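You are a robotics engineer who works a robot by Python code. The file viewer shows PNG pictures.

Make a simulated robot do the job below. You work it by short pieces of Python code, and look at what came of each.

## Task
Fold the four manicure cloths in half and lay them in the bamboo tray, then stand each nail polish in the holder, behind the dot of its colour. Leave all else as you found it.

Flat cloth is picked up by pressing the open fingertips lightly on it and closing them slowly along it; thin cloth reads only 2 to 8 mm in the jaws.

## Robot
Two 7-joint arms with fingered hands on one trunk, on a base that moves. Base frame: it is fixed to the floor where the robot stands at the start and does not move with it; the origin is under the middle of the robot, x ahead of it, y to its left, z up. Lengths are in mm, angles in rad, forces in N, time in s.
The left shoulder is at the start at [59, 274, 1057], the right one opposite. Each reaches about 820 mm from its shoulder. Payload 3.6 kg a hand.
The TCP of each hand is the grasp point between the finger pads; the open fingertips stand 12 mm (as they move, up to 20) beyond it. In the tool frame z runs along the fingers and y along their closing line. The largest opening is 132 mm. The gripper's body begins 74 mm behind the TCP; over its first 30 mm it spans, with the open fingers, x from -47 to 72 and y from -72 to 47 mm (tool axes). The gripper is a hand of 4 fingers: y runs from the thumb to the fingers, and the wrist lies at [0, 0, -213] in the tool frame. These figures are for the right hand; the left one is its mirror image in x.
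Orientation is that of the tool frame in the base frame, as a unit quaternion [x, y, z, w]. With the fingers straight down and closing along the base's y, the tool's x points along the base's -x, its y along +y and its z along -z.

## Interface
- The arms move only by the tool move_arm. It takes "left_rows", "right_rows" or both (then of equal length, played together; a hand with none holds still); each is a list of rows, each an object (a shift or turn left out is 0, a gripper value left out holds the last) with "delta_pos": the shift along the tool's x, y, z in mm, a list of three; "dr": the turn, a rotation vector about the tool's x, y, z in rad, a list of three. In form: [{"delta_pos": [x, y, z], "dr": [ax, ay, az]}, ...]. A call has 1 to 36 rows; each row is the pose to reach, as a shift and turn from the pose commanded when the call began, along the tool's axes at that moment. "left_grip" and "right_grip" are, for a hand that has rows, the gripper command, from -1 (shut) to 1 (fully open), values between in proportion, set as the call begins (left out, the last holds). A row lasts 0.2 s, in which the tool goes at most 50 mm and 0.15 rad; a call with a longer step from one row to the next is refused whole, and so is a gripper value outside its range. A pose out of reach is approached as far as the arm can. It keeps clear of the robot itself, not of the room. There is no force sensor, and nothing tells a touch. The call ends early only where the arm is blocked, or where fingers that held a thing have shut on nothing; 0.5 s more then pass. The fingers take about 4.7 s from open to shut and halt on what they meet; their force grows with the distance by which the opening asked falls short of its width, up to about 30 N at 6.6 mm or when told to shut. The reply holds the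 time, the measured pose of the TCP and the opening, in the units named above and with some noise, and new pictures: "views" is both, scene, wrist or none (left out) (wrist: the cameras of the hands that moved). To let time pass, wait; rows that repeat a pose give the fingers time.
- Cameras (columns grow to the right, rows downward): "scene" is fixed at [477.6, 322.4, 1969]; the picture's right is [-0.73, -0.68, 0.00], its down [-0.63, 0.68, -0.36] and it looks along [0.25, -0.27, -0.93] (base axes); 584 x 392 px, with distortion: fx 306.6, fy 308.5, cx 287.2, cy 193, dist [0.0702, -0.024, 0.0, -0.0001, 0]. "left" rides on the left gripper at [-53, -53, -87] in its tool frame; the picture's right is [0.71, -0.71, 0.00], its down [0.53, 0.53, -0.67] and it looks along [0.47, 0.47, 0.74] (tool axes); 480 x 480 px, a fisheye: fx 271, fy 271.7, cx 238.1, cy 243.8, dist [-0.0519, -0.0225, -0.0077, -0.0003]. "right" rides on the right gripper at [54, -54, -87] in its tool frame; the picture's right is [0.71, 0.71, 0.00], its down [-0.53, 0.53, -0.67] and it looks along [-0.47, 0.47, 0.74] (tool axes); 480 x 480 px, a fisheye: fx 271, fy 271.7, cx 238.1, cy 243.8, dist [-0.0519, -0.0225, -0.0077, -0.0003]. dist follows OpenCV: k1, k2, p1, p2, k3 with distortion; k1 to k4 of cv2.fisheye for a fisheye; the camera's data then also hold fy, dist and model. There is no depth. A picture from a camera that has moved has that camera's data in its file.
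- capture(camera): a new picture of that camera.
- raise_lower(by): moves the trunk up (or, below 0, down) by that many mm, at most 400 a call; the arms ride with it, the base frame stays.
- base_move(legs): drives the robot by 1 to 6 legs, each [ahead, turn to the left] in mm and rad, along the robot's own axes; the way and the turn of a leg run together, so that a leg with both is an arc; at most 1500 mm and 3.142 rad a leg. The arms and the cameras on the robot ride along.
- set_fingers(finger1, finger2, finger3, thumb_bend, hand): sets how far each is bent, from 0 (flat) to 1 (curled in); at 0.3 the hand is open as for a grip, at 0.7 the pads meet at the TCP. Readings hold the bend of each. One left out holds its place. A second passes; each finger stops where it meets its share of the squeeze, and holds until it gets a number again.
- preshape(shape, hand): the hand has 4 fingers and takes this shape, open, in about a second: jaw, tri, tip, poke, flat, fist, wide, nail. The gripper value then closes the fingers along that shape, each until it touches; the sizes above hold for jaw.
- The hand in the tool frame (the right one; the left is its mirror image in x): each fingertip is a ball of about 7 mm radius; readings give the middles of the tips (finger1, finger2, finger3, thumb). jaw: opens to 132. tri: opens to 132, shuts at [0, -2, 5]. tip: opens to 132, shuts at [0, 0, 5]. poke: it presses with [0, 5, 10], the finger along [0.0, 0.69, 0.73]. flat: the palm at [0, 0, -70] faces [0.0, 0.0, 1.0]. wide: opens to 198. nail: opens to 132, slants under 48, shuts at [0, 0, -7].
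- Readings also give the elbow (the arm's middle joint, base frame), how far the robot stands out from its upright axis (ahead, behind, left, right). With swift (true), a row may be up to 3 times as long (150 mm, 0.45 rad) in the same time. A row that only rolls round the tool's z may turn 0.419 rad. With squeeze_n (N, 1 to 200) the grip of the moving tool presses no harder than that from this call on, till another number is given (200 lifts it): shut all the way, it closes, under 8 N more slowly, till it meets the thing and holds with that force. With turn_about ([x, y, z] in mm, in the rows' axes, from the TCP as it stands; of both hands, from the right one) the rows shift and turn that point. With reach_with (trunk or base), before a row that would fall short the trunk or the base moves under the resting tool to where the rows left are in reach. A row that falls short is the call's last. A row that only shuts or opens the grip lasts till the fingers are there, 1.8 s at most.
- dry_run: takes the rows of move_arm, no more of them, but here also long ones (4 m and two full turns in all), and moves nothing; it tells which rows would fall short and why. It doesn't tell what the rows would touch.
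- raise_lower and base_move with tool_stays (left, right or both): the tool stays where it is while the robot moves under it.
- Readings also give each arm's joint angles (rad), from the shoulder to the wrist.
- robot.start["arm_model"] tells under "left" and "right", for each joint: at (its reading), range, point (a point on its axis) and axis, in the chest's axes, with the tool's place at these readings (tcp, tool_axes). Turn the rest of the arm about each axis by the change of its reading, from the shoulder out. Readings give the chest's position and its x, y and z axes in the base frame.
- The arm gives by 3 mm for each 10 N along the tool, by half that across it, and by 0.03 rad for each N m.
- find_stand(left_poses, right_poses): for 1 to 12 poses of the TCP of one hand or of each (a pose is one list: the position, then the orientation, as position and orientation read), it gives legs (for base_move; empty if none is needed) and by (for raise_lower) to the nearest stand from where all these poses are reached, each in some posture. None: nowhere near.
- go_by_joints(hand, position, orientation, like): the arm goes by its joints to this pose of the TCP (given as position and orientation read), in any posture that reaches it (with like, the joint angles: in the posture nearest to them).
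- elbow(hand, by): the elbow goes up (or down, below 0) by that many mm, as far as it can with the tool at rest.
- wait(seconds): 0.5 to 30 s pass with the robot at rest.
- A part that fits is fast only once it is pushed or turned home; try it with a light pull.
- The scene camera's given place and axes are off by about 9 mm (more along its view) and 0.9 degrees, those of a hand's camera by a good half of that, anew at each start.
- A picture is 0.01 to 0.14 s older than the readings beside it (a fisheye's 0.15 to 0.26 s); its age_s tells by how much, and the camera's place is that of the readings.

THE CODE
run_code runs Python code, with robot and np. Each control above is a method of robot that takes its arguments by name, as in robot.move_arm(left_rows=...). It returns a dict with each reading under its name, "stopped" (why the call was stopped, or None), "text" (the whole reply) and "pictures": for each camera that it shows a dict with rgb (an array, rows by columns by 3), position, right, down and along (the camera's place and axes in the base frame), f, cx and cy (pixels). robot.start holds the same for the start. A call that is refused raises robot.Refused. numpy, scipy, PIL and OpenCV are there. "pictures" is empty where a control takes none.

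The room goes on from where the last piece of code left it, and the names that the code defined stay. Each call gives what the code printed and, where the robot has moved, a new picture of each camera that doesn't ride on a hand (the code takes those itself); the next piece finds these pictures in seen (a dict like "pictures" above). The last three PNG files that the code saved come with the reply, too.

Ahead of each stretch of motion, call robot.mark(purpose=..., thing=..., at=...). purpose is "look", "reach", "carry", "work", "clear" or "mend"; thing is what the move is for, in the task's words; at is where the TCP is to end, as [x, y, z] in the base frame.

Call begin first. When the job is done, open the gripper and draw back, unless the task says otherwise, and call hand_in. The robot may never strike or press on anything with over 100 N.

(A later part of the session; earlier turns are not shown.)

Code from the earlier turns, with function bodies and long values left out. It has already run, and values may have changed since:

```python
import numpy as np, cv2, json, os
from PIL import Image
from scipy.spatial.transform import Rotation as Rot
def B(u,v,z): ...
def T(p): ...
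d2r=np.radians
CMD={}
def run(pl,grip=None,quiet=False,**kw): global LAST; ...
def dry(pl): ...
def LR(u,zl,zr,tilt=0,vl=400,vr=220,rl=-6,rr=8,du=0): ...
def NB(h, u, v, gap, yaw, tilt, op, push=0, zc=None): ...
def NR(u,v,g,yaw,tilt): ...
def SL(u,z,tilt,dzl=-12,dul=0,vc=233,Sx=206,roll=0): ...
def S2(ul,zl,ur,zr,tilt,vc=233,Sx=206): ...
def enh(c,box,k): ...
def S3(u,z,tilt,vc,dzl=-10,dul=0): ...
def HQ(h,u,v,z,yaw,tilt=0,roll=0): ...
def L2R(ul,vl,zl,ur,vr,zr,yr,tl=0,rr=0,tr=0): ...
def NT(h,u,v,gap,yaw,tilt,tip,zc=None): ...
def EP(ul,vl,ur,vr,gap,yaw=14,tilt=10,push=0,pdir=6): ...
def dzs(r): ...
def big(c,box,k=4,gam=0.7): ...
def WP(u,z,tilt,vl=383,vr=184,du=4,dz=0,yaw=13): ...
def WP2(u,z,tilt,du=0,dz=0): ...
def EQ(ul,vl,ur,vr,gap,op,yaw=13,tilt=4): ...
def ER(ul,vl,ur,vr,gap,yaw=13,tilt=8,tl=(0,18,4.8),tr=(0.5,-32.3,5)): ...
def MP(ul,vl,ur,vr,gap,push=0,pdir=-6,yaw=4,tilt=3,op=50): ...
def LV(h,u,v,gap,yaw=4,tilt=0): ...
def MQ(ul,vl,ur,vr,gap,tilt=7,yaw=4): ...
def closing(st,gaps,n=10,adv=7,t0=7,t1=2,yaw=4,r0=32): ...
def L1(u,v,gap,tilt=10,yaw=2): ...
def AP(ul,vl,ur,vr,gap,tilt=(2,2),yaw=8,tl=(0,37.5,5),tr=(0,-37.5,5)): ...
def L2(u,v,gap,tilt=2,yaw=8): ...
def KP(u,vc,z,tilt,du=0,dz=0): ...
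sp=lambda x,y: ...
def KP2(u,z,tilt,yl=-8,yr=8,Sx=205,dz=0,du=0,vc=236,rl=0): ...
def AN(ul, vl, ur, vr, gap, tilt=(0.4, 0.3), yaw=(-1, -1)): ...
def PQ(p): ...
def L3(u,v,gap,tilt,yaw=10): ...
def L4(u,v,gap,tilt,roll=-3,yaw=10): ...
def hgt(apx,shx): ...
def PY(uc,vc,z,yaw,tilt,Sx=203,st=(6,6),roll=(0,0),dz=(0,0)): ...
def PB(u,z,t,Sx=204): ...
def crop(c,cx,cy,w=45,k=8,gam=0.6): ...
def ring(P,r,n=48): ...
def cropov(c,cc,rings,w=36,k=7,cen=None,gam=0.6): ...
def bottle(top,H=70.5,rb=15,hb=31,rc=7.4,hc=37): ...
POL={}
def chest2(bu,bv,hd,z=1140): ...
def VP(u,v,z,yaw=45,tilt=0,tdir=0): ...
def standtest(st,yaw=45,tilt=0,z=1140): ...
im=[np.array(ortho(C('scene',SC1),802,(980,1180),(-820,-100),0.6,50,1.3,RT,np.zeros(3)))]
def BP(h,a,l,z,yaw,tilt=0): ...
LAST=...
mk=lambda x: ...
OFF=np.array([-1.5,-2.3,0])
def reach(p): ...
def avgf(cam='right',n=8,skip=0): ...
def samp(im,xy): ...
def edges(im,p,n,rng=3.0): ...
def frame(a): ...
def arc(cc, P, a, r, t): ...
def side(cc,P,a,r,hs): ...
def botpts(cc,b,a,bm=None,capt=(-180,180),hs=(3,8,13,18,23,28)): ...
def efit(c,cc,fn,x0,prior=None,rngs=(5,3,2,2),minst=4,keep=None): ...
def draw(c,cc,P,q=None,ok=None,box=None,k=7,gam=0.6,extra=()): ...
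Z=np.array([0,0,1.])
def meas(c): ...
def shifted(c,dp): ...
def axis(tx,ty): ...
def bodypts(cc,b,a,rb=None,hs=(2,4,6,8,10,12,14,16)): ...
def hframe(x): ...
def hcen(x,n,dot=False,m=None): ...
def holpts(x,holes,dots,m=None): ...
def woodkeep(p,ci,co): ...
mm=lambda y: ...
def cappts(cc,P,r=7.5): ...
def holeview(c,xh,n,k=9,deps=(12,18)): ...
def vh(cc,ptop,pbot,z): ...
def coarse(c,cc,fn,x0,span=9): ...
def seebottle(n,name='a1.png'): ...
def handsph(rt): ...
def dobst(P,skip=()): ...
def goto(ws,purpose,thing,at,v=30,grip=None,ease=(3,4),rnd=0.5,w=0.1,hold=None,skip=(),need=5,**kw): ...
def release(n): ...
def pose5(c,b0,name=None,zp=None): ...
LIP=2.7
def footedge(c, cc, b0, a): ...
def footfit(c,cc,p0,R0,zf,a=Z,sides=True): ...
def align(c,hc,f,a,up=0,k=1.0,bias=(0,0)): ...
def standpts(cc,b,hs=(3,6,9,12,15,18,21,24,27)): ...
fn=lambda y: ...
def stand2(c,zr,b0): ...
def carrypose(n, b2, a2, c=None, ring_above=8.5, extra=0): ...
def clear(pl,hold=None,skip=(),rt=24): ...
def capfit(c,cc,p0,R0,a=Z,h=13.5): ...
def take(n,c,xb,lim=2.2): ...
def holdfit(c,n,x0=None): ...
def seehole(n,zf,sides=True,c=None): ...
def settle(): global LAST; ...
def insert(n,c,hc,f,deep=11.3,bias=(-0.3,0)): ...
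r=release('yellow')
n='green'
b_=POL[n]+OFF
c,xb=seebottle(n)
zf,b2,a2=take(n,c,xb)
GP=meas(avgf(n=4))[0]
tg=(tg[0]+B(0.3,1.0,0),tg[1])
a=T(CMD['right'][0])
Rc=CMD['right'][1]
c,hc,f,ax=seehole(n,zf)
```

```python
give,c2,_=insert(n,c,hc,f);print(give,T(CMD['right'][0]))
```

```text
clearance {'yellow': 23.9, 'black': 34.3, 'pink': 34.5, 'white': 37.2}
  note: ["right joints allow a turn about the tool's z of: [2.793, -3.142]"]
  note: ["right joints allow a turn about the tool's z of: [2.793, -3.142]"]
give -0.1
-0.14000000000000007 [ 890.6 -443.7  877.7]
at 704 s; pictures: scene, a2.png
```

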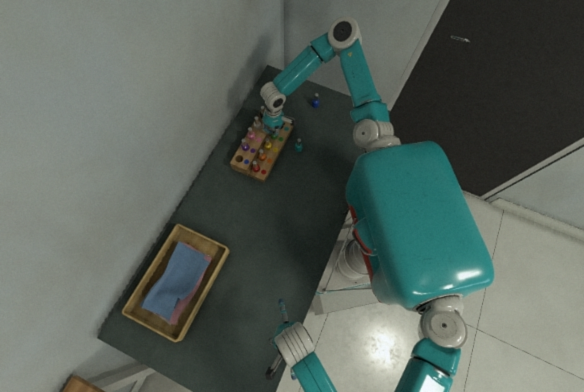

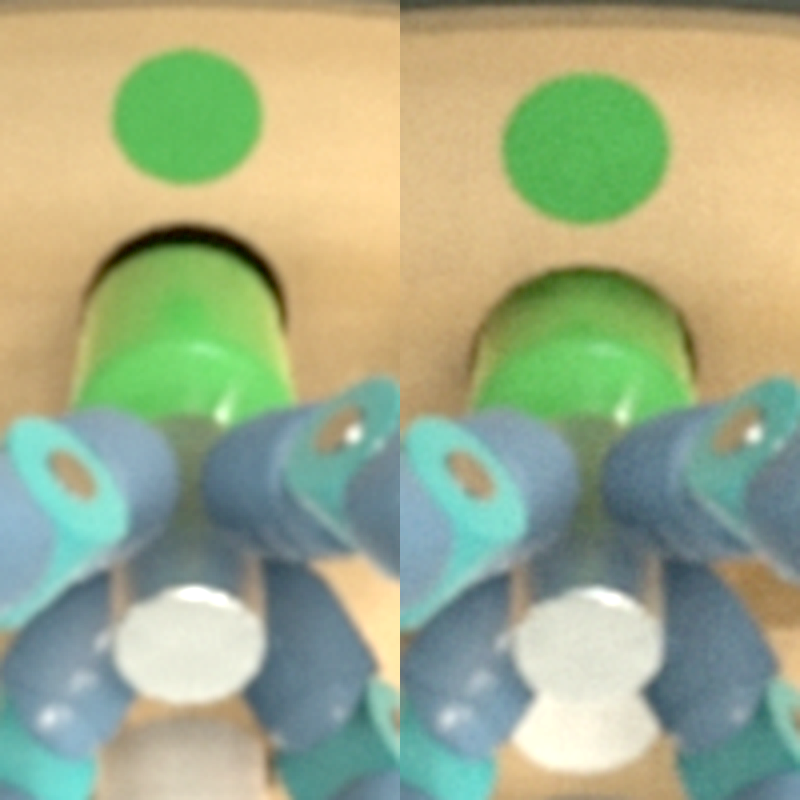

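```python
r=release('green');print(r['right_gripper_width'],dzs(r))
n='blue';a=T(CMD['right'][0]);Rc=CMD['right'][1];b_=POL[n]+OFF+[-2,-3,0]
goto([(B(a[0],a[1],922),Rc), VP(b_[0],b_[1],924), VP(b_[0],b_[1],898)],'reach',n+' nail polish',B(b_[0],b_[1],864),v=30,need=3)
settle(); c,xb=seebottle(n)
```

```text
note: ["right joints allow a turn about the tool's z of: [2.793, -3.142]"]
32.6 {'left': -0.3, 'right': -0.26}
clearance {'green': 6.7, 'blue': 17.0, 'back': 17.8, 'yellow': 21.7}
dry 13 ok
  note: ["right joints allow a turn about the tool's z of: [4.189, -2.269]"]
t 708.4 None w 33.0 {'left': -0.2, 'right': -0.6} elb [ 593.5 -660.1 1316.1]
blue foot [ 796.7 -680.3  802.3] res 0.29 57 tcp [ 797.6 -685.5  897.1] off [ -0.9   5.2 -94.8]
at 709 s; pictures: scene, a1.png
```

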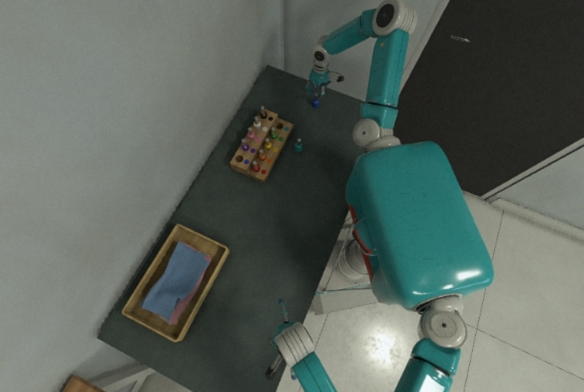

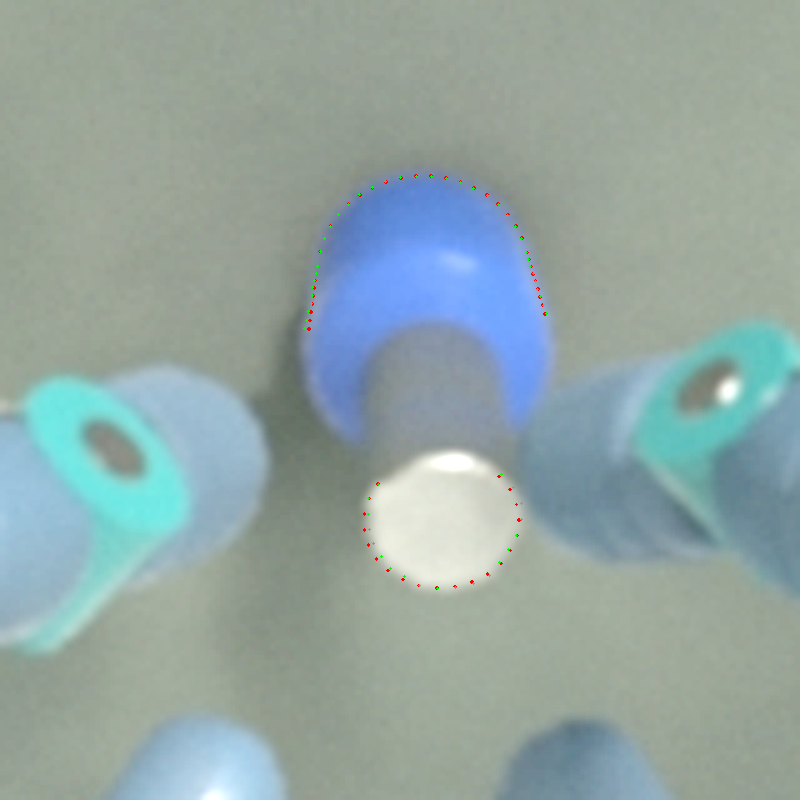

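```python
zf,b2,a2=take(n,c,xb);HANG=zf+LIP;GP=meas(avgf(n=4))[0];print(zf,T(b2),np.degrees(T(a2)[:2]),T(GP))
```

```text
note: ["right joints allow a turn about the tool's z of: [4.189, -2.269]"]
before closing: foot-tcp [  0.5   0.1 -65.1] axis in tool [-0.3  0.5  5. ] 0.32
  note: ["right joints allow a turn about the tool's z of: [4.189, -2.269]"]
grip 10.9 [[12.2, 0.6, 5.8], [-0.1, 11.7, 5.8], [-12.9, 0.0, 5.5], [0.1, -12.2, 5.1]] {'left': -0.2, 'right': -0.52}
foot-tcp [  0.   -0.4 -63. ] lean deg [ 0.8 -0.1] res 0.16 grasp pt [-0.9  0.2  6. ]
63.0442057187405 [ 796.4 -680.4  802.9] [ 0.8 -0.1] [ 796.4 -680.   865.9]
at 711 s; pictures: scene, a2.png
```

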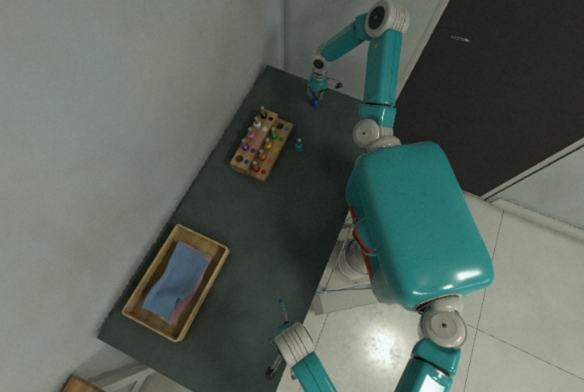

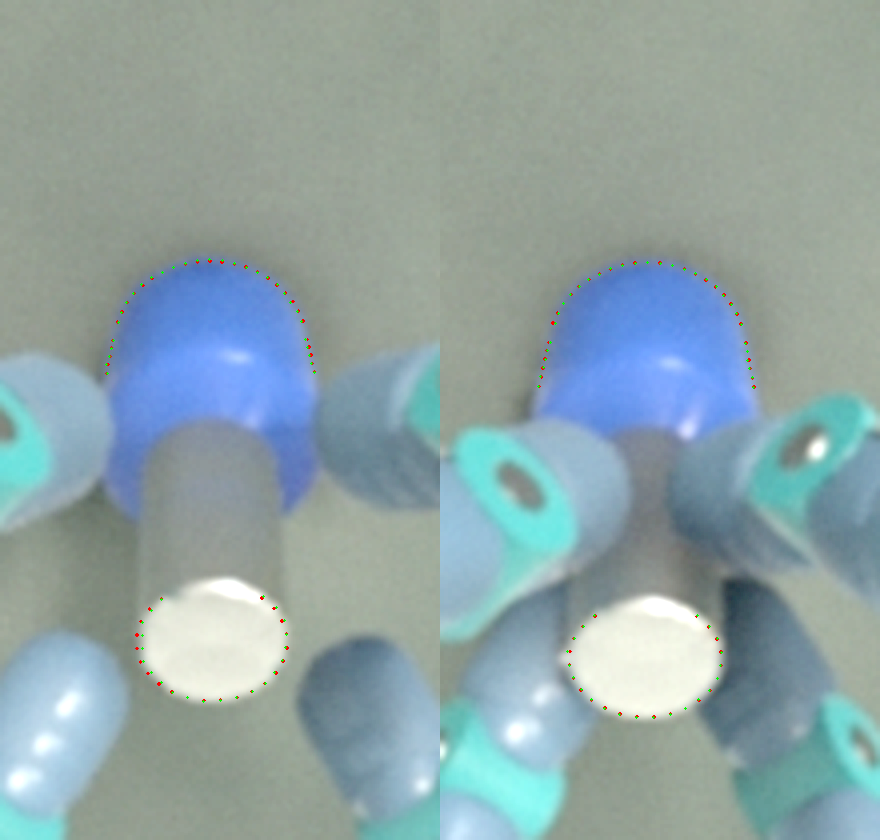

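```python
tg=carrypose(n,b2,a2,extra=-1); tg=(tg[0]+B(0,0.5,0),tg[1]); a=T(CMD['right'][0]);Rc=CMD['right'][1];print(T(tg[0]))
goto([(B(a[0],a[1],915),Rc),(B(845,-550,972),tg[1]),(B(900,-330,976),tg[1]),(tg[0]+Z*47,tg[1]),tg],'carry',n+' nail polish',tg[0]-Z*19,hold=n,v=30,need=3.5)
settle(); c,hc,f,ax=seehole(n,zf)
```

```text
[ 969.4 -273.9  924.9]
clearance {'back': 5.7, 'purple': 21.9, 'green': 23.6, 'yellow': 24.3}
dry 21 ok
  note: ["right joints allow a turn about the tool's z of: [2.618, -3.316]"]
t 715.8 None w 10.9 {'left': -0.4, 'right': -1.04} elb [ 815.  -521.1 1137. ]
blue hole [ 969.4 -274.4  851.9] tilt [0.4 0.3] res 0.2 142 cap [-0.3 -0.3  8.5] 0.62
  foot-tcp [  1.   -1.8 -63. ] res 0.15 35 lean [-1.4  0.8] axis at tips [-0.3 -0.5  5. ] to go [-0.8 -0.6 -9.2]
at 716 s; pictures: scene, a1.png
```

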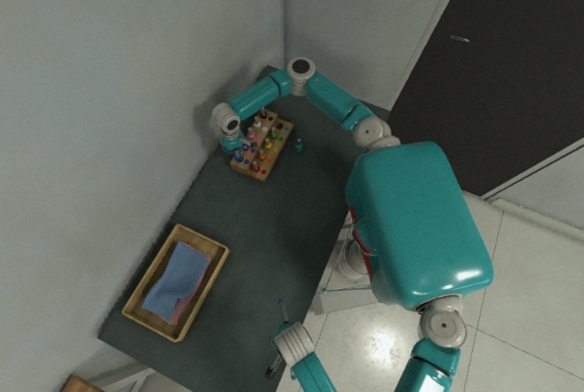

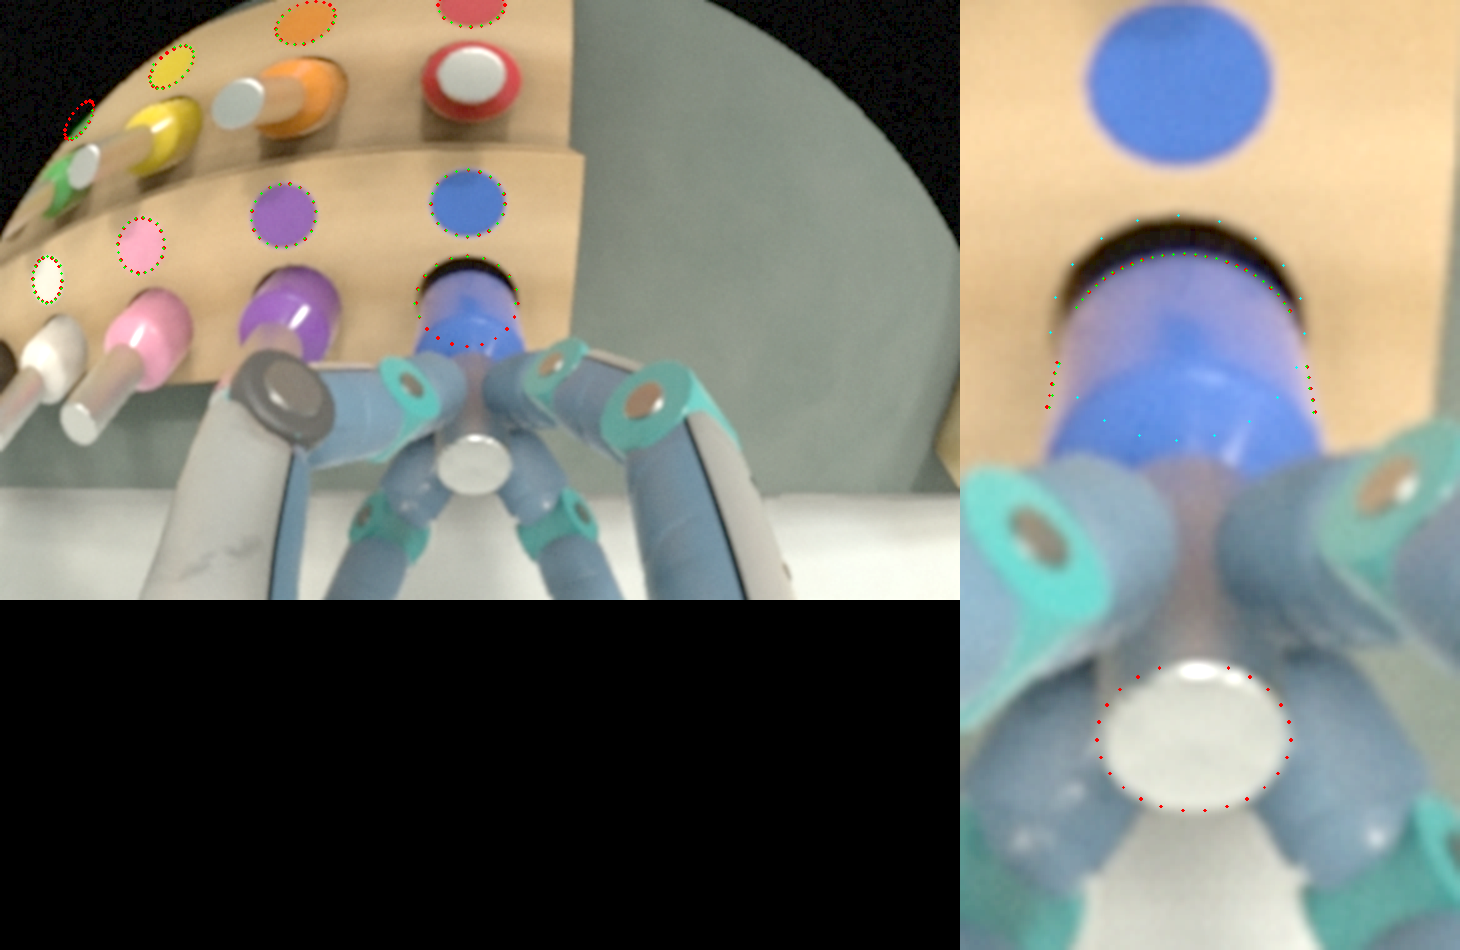

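```python
align(c,hc,f,ax,up=-4,k=0.7,bias=(-0.3,0)); settle(); c,hc,f,ax=seehole(n,zf)
```

```text
note: ["right joints allow a turn about the tool's z of: [2.618, -3.316]"]
blue hole [ 969.2 -274.6  852. ] tilt [0.3 0.3] res 0.19 144 cap [-0.  -0.3  8.5] 0.4
  foot-tcp [  1.   -1.6 -63. ] res 0.11 35 lean [-1.2  0.7] axis at tips [-0.6 -0.3  5. ] to go [-0.8  0.4 -5.8]
at 718 s; pictures: scene, a1.png
```

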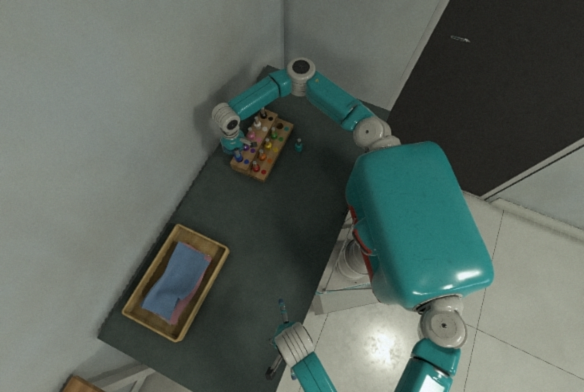

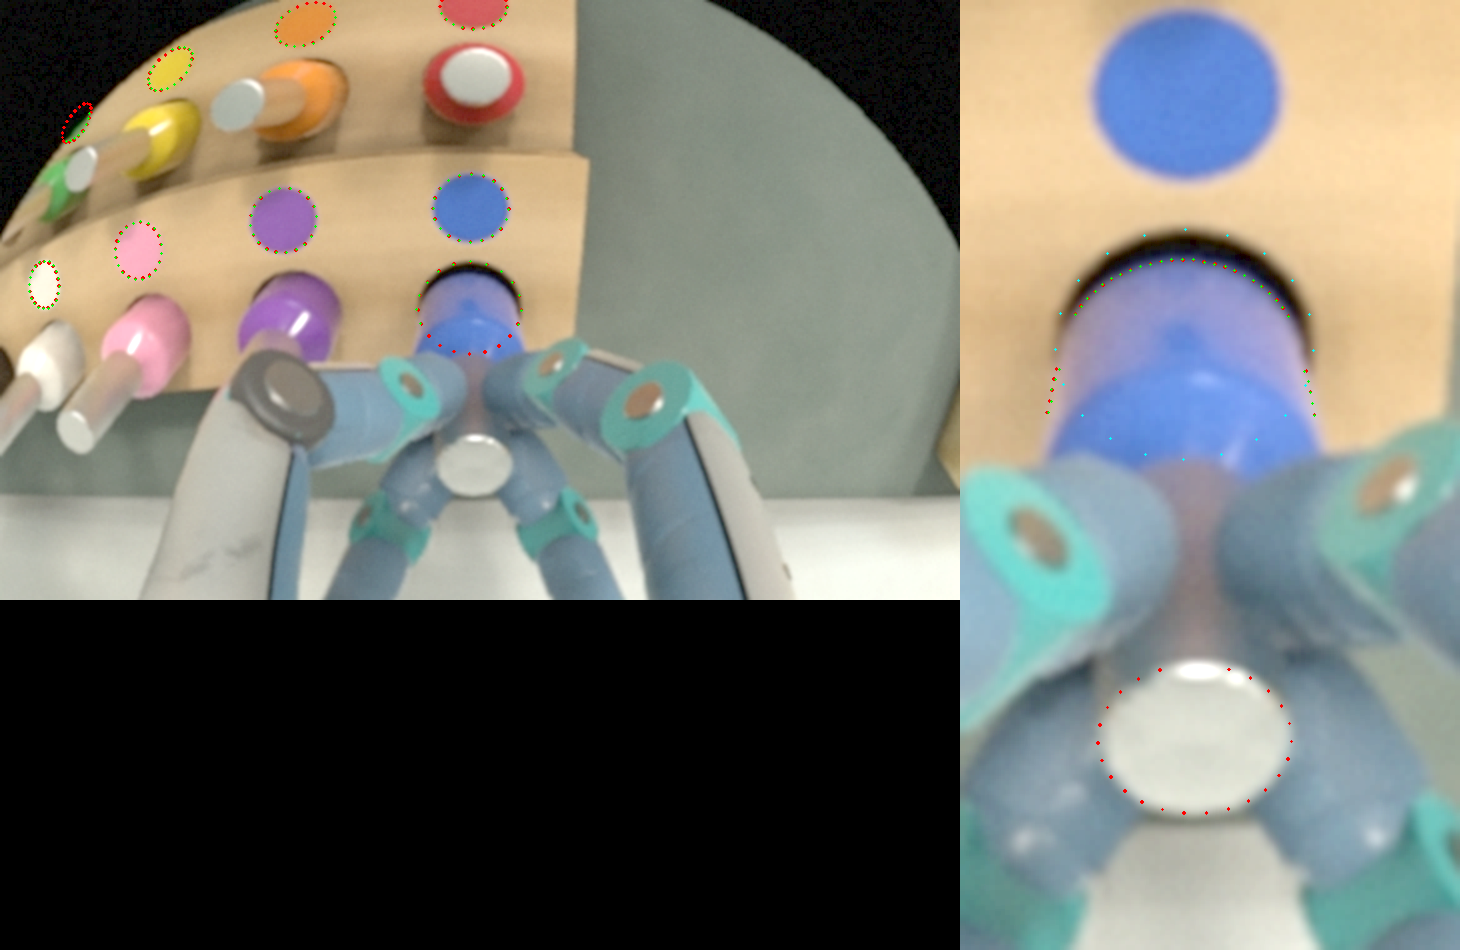

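```python
big(c,(200,115,280,175),14,0.5).save('a2.png')
im=np.array(c['rgb'],float);print(im[126:142,233:237].mean(1).round(0))
```

```text
Traceback (most recent call last):
  File "code328", line 1, in <module>
    big(c,(200,115,280,175),14,0.5).save('a2.png')
    ^^^^^^^^^^^^^^^^^^^^^^^^^^^^^^^^^^^^
AttributeError: 'numpy.ndarray' object has no attribute 'save'. Did you mean: 'ravel'?
at 718 s; pictures: none, as the robot has not moved
```

```python
Image.fromarray(big(c,(200,115,280,175),14,0.5)).save('a2.png')
im=np.array(c['rgb'],float);print(np.c_[np.arange(126,142),im[126:142,233:237].mean(1).round(0)])
```

```text
[[126.  96.  76.  50.]
 [127.  96.  76.  50.]
 [128.  94.  75.  50.]
 [129.  84.  67.  46.]
 [130.  60.  47.  31.]
 [131.  30.  22.  12.]
 [132.   8.   4.   0.]
 [133.   2.   1.   0.]
 [134.   2.   2.   3.]
 [135.   2.   3.   9.]
 [136.  10.  12.  26.]
 [137.  22.  26.  48.]
 [138.  29.  34.  62.]
 [139.  32.  38.  68.]
 [140.  33.  39.  71.]
 [141.  35.  41.  73.]]
at 718 s; pictures: a2.png
```

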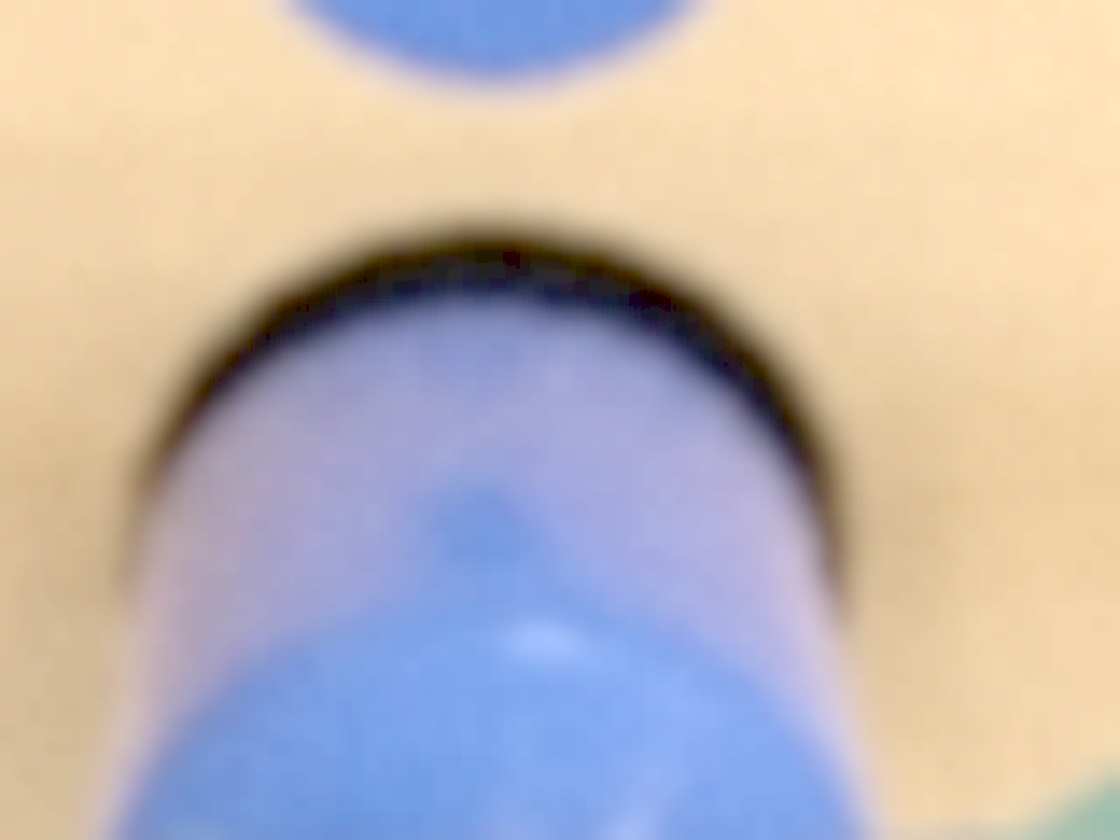

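```python
give,c2,_=insert(n,c,hc,f,bias=(0.1,0));print(give,T(CMD['right'][0]))
```

```text
clearance {'purple': 23.0, 'red': 44.3, 'orange': 53.8, 'pink': 69.6}
  note: ["right joints allow a turn about the tool's z of: [2.618, -3.316]"]
caught at the mouth 5.7
5.7 [ 968.6 -274.7  913.9]
at 719 s; pictures: scene
```

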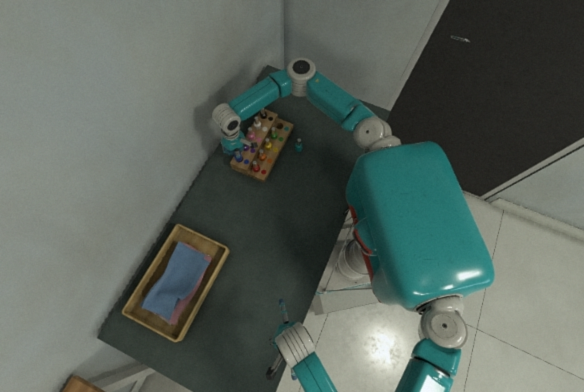

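```python
cprev=c
settle();print(dzs(LAST),T(np.array(LAST['right_position'])) if 'right_position' in LAST else list(LAST.keys()))
c,hc,f,ax=seehole(n,zf)
Image.fromarray(np.hstack([big(cprev,(200,115,280,175),9,0.5),big(c,(200,115,280,175),9,0.5)])).save('a2.png')
```

```text
{'left': 0.0, 'right': 5.84} [ 968.1 -273.3  919.7]
blue hole [ 969.3 -274.5  852.1] tilt [0.2 0.4] res 0.21 146 cap [0.2 0.1 8.5] 0.6
  foot-tcp [  2.9  -2.6 -63. ] res 0.1 35 lean [-2.4  1.8] axis at tips [-0.8  0.2  5. ] to go [-1.2  0.2 -4.3]
at 719 s; pictures: scene, a1.png, a2.png
```

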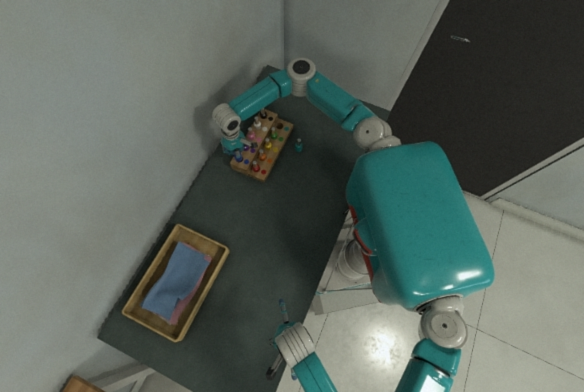

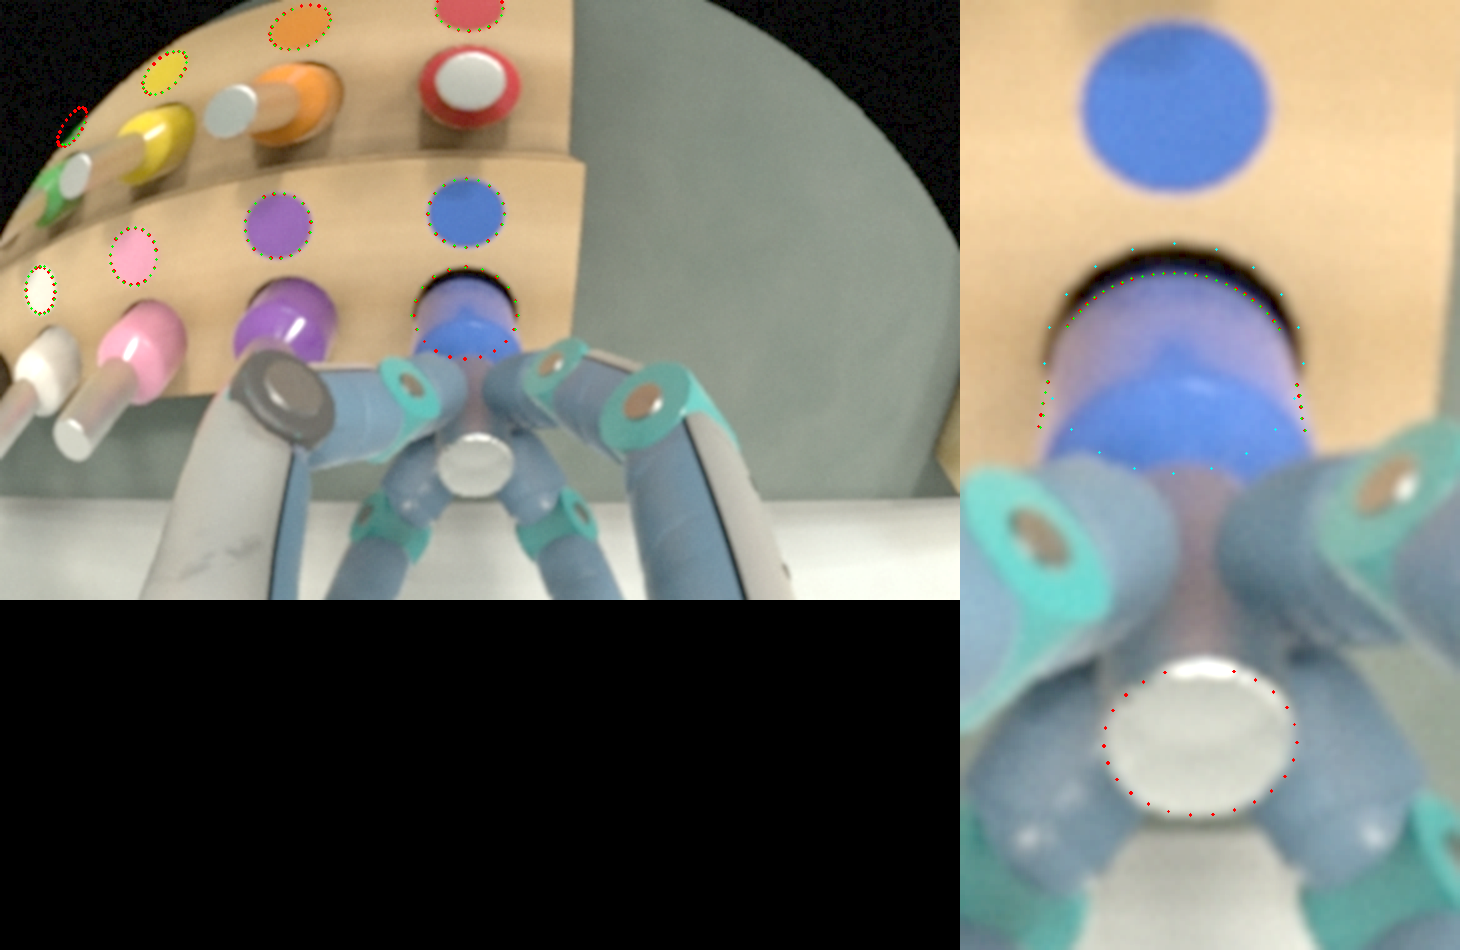

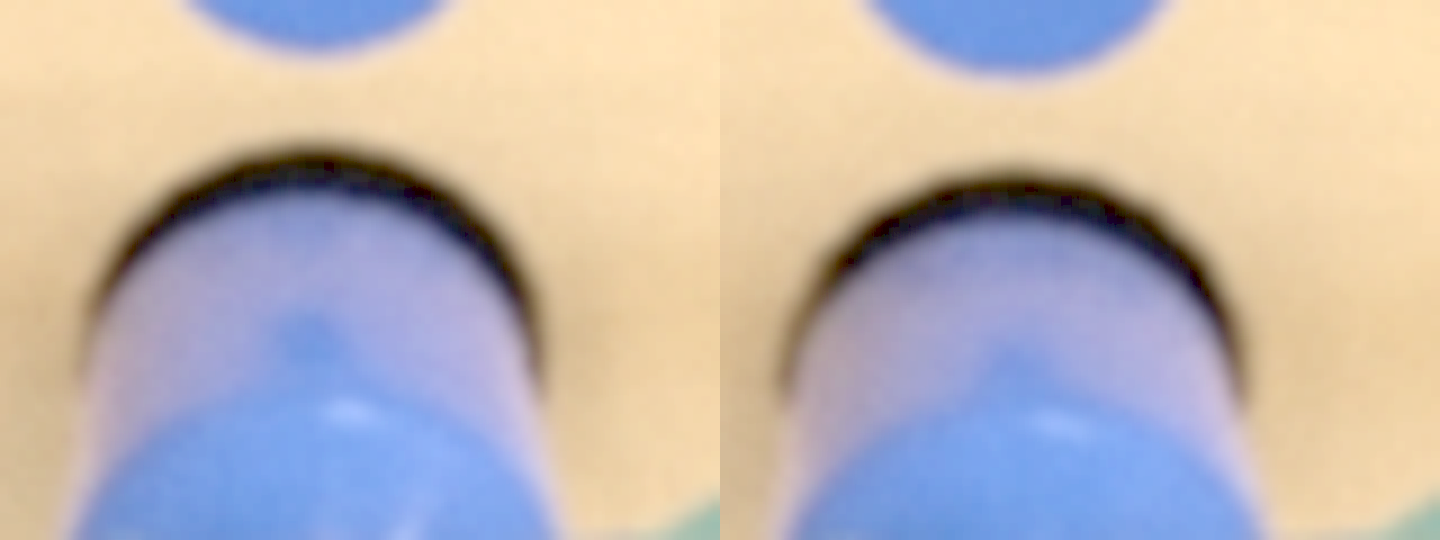

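```python
robot.mark(purpose='mend',thing='blue nail polish',at=B(967.5,-274.5,903).tolist())
pc,Rc=CMD['right'];Q=Rot.from_rotvec(B(0,1,0)*d2r(0.8)+B(1,0,0)*d2r(0.4)).as_matrix();fc=pc-Z*66
print(T(Q@Z))
r=run({'right':[(pc+Z*5.5,Rc),(fc+Q@(pc-fc)+Z*8+B(-1.2,0,0),Q@Rc)]},quiet=True);settle();print(dzs(LAST))
zf=64.5;c,hc,f,ax=seehole(n,zf)
```

```text
[ 0. -0.  1.]
  note: ["right joints allow a turn about the tool's z of: [2.618, -3.316]"]
{'left': 0.0, 'right': -0.85}
blue hole [ 969.3 -274.4  851.9] tilt [0.3 0.3] res 0.16 152 cap [ 1.3 -0.3  7. ] 0.35
  foot-tcp [  0.5  -1.1 -64.5] res 0.13 35 lean [0.4 0.3] axis at tips [-1.2  0.6  5. ] to go [ 0.   0.5 -4.3]
at 720 s; pictures: scene, a1.png
```

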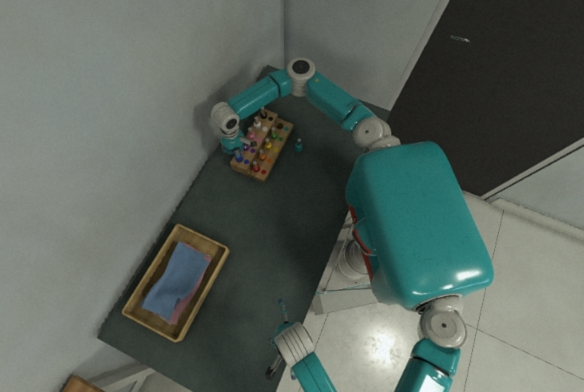

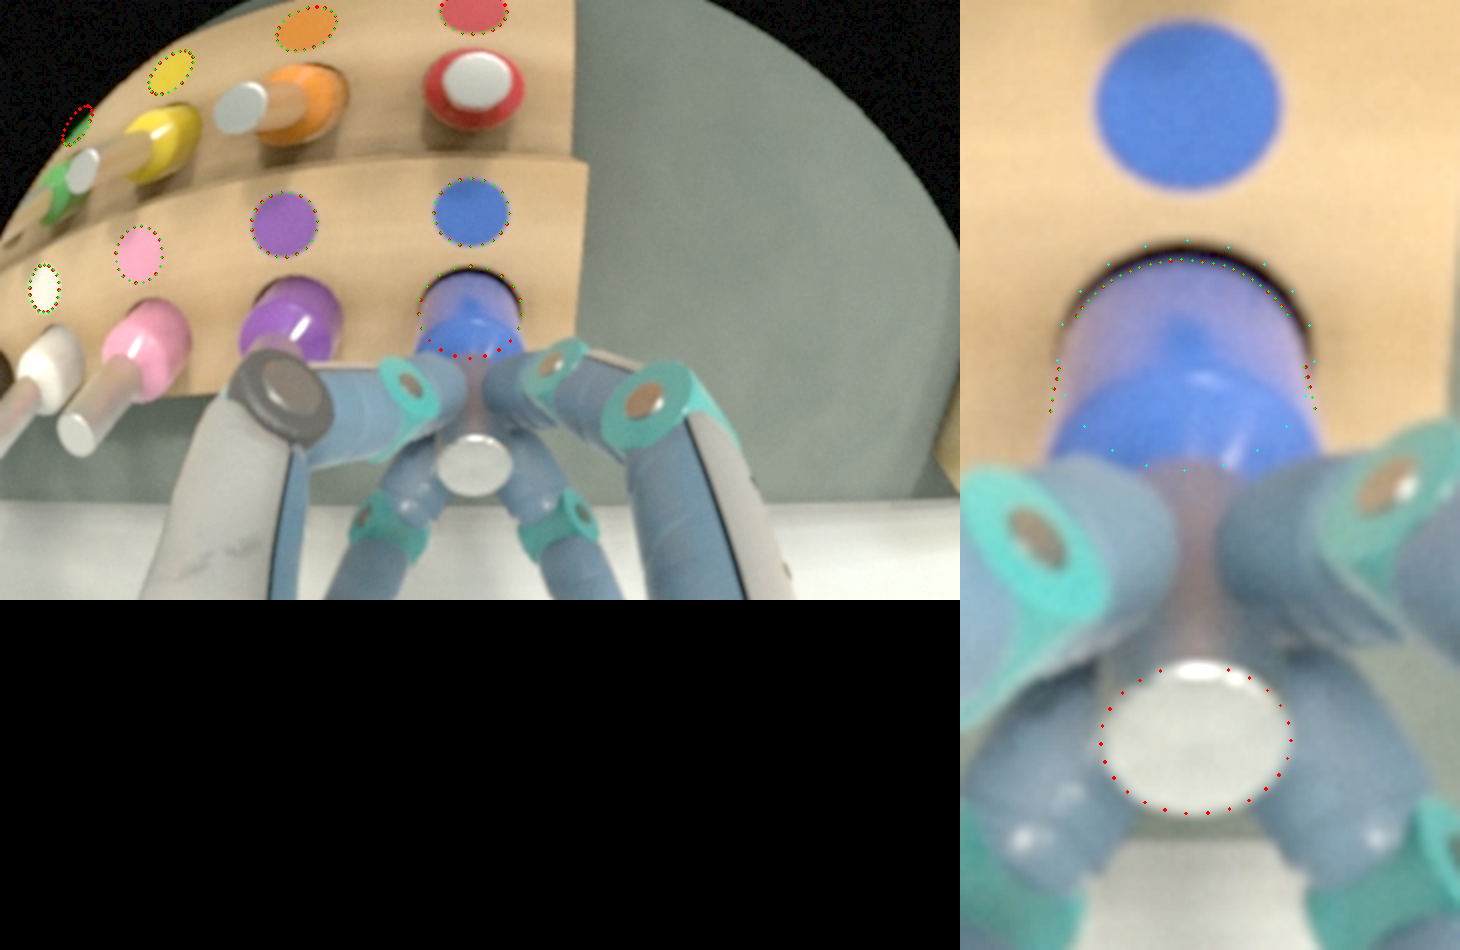

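```python
HANG=zf+LIP
robot.mark(purpose='carry',thing='blue nail polish',at=B(967.5,-274.5,906).tolist())
give,c2,_=insert(n,c,hc,f,bias=(-0.3,0));print(give,T(CMD['right'][0]))
```

```text
clearance {'purple': 23.2, 'red': 43.7, 'orange': 55.7, 'pink': 69.8}
  note: ["right joints allow a turn about the tool's z of: [2.618, -3.316]"]
  note: ["right joints allow a turn about the tool's z of: [2.618, -3.316]"]
give 0.1
0.14 [ 968.1 -274.7  906.2]
at 722 s; pictures: scene, a2.png
```

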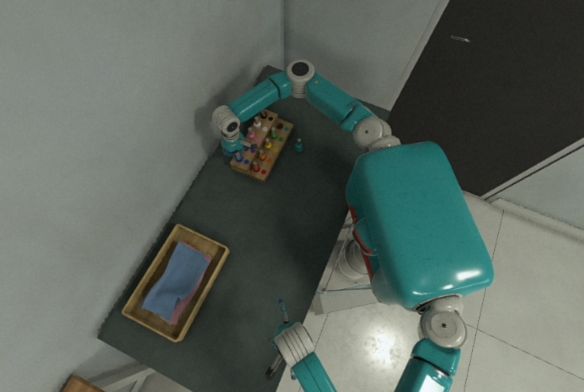

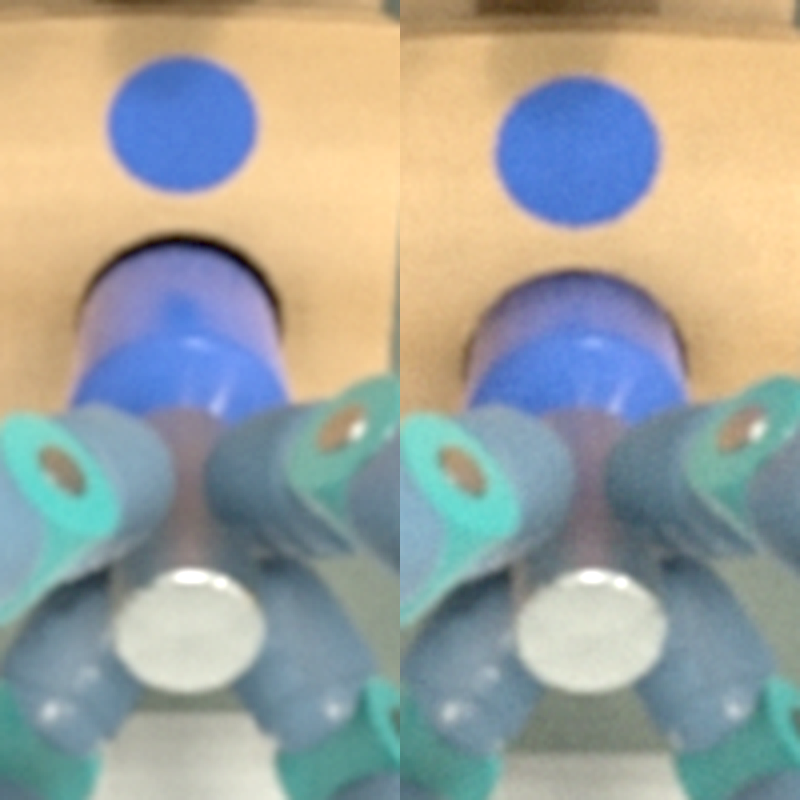

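```python
r=release('blue');print(r['right_gripper_width'],dzs(r))
n='teal';a=T(CMD['right'][0]);Rc=CMD['right'][1];b_=POL[n]+OFF+[-2,2,0]
goto([(B(a[0],a[1],950),Rc), VP(850,-380,940), VP(b_[0],b_[1],922), VP(b_[0],b_[1],898)],'reach',n+' nail polish',B(b_[0],b_[1],864),v=30,need=3)
settle(); c,xb=seebottle(n)
```

```text
note: ["right joints allow a turn about the tool's z of: [2.618, -3.316]"]
34.2 {'left': -0.1, 'right': -1.11}
clearance {'blue': 6.3, 'teal': 17.4, 'purple': 21.1, 'back': 43.3}
dry 13 ok
  note: ["right joints allow a turn about the tool's z of: [2.618, -3.316]"]
t 726.6 None w 34.6 {'left': 0.0, 'right': -0.7} elb [ 667.8 -640.  1297. ]
teal foot [ 778.4 -444.8  801.5] res 0.28 57 tcp [ 775.1 -443.4  897.5] off [  3.3  -1.3 -95.9]
at 727 s; pictures: scene, a1.png
```

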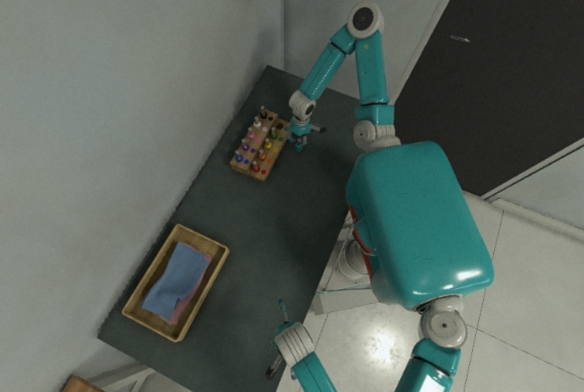

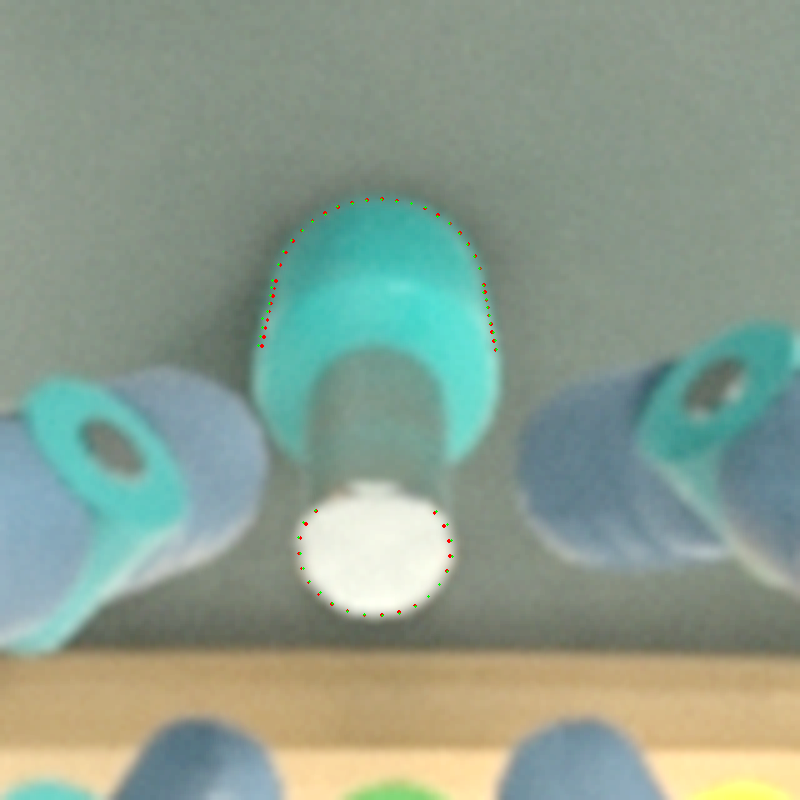

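```python
zf,b2,a2=take(n,c,xb);HANG=zf+LIP;GP=meas(avgf(n=4))[0];print(zf,T(b2),np.degrees(T(a2)[:2]),T(GP))
```

```text
note: ["right joints allow a turn about the tool's z of: [2.443, -3.491]"]
before closing: foot-tcp [ -0.9  -0.1 -64.2] axis in tool [ 0.5 -0.7  5. ] 0.32
  note: ["right joints allow a turn about the tool's z of: [2.443, -3.491]"]
grip 11.8 [[13.4, 0.2, 4.5], [0.1, 10.7, 5.1], [-11.6, -0.2, 5.1], [-0.4, -12.6, 4.0]] {'left': -0.1, 'right': -0.58}
foot-tcp [  0.9  -0.6 -62.3] lean deg [-1.2  0.8] res 0.21 grasp pt [ 0.4 -0.1  5.4]
62.33626091865142 [ 779.2 -445.3  802.2] [-1.2  0.8] [ 778.3 -444.7  864.6]
at 730 s; pictures: scene, a2.png
```

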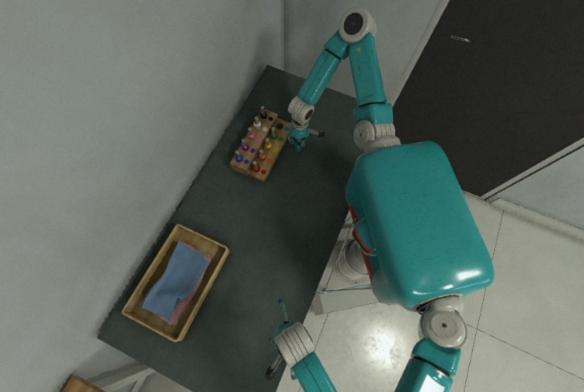

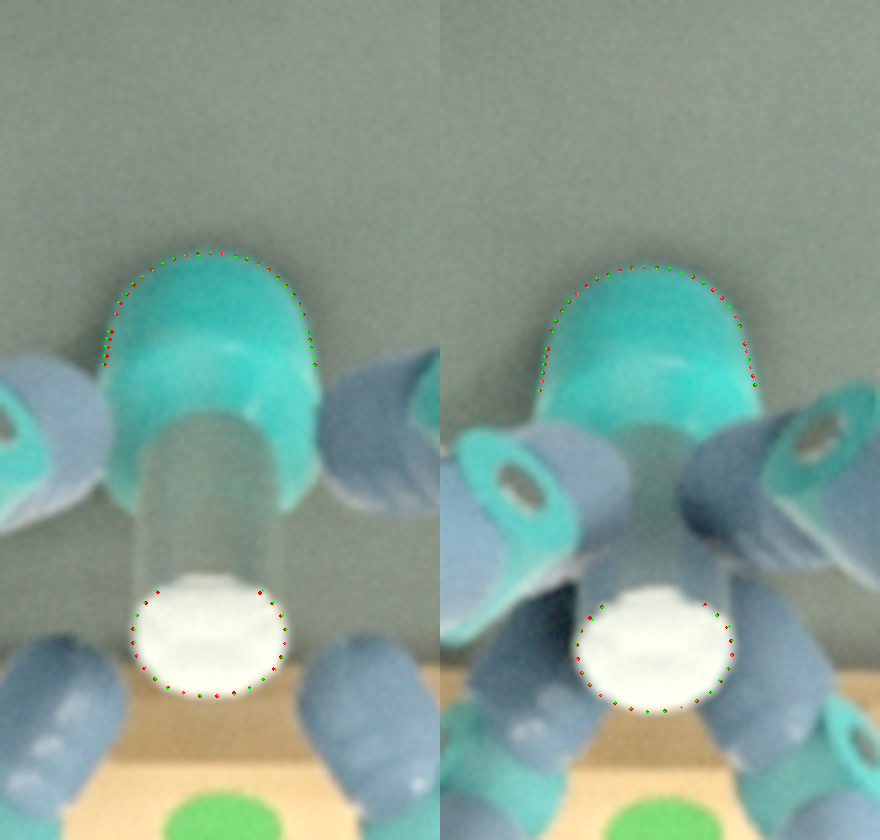

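```python
zf=63.3;HANG=zf+LIP
tg=carrypose(n,b2,a2,extra=-0.8); tg=(tg[0]+B(-0.3,1.3,0),tg[1]); a=T(CMD['right'][0]);Rc=CMD['right'][1];print(T(tg[0]))
goto([(B(a[0],a[1],912),Rc),(B(845,-497,922),tg[1]),(tg[0]+Z*24,tg[1]),tg],'carry',n+' nail polish',tg[0]-Z*19,hold=n,v=25,need=3.5)
settle(); c,hc,f,ax=seehole(n,zf)
```

```text
[ 893.3 -501.6  894.9]
clearance {'front': 4.9, 'back': 9.7, 'green': 27.1, 'white': 32.8}
dry 10 ok
  note: ["right joints allow a turn about the tool's z of: [2.967, -2.793]"]
t 732.2 None w 10.2 {'left': -0.1, 'right': -1.24} elb [ 694.  -642.7 1261. ]
teal hole [ 892.3 -498.7  825. ] tilt [0.5 0.3] res 0.25 139 cap [-0.   0.2  8.2] 0.34
  foot-tcp [ -0.3   0.7 -63.3] res 0.16 35 lean [-0.2 -0.7] axis at tips [0.1 0.2 5. ] to go [-0.5  0.2 -5.3]
at 733 s; pictures: scene, a1.png
```

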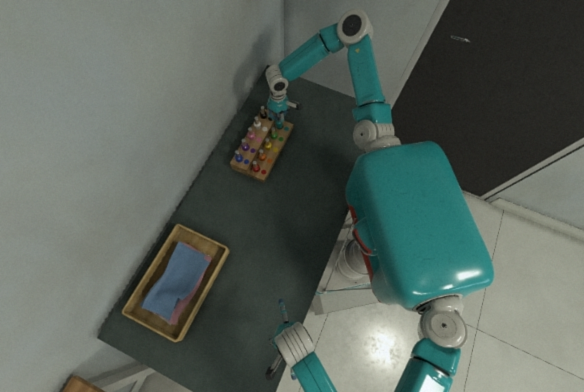

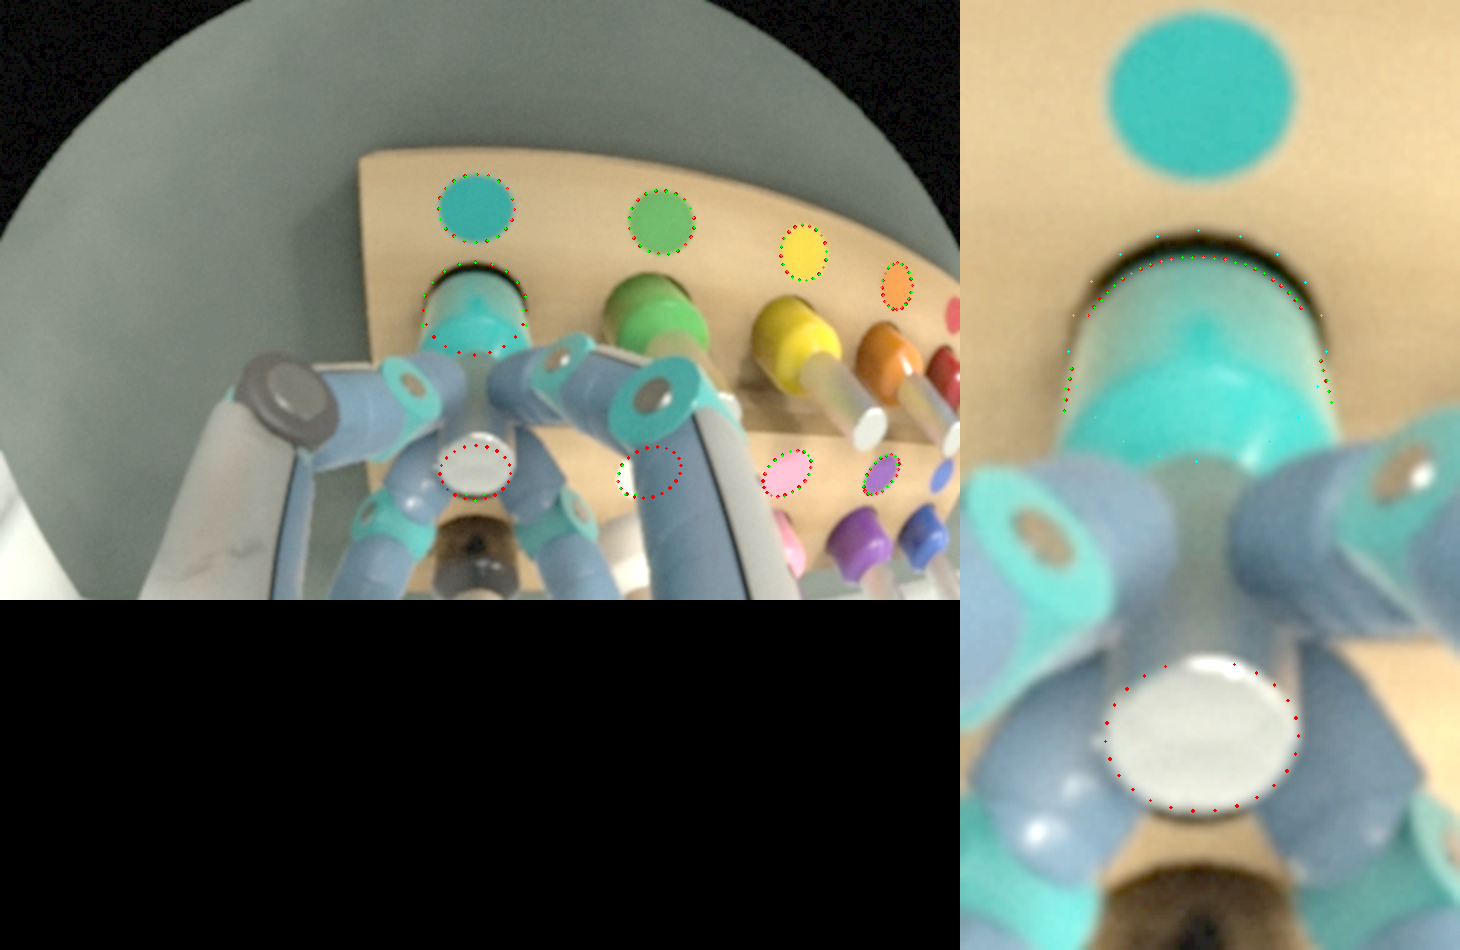

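```python
give,c2,_=insert(n,c,hc,f,bias=(-0.5,0));print(give,T(CMD['right'][0]))
```

```text
clearance {'green': 25.8, 'white': 31.5, 'black': 34.1, 'yellow': 72.6}
  note: ["right joints allow a turn about the tool's z of: [2.967, -2.793]"]
  note: ["right joints allow a turn about the tool's z of: [2.967, -2.793]"]
give -0.1
-0.09999999999999987 [ 892.3 -501.4  878.3]
at 735 s; pictures: scene, a2.png
```

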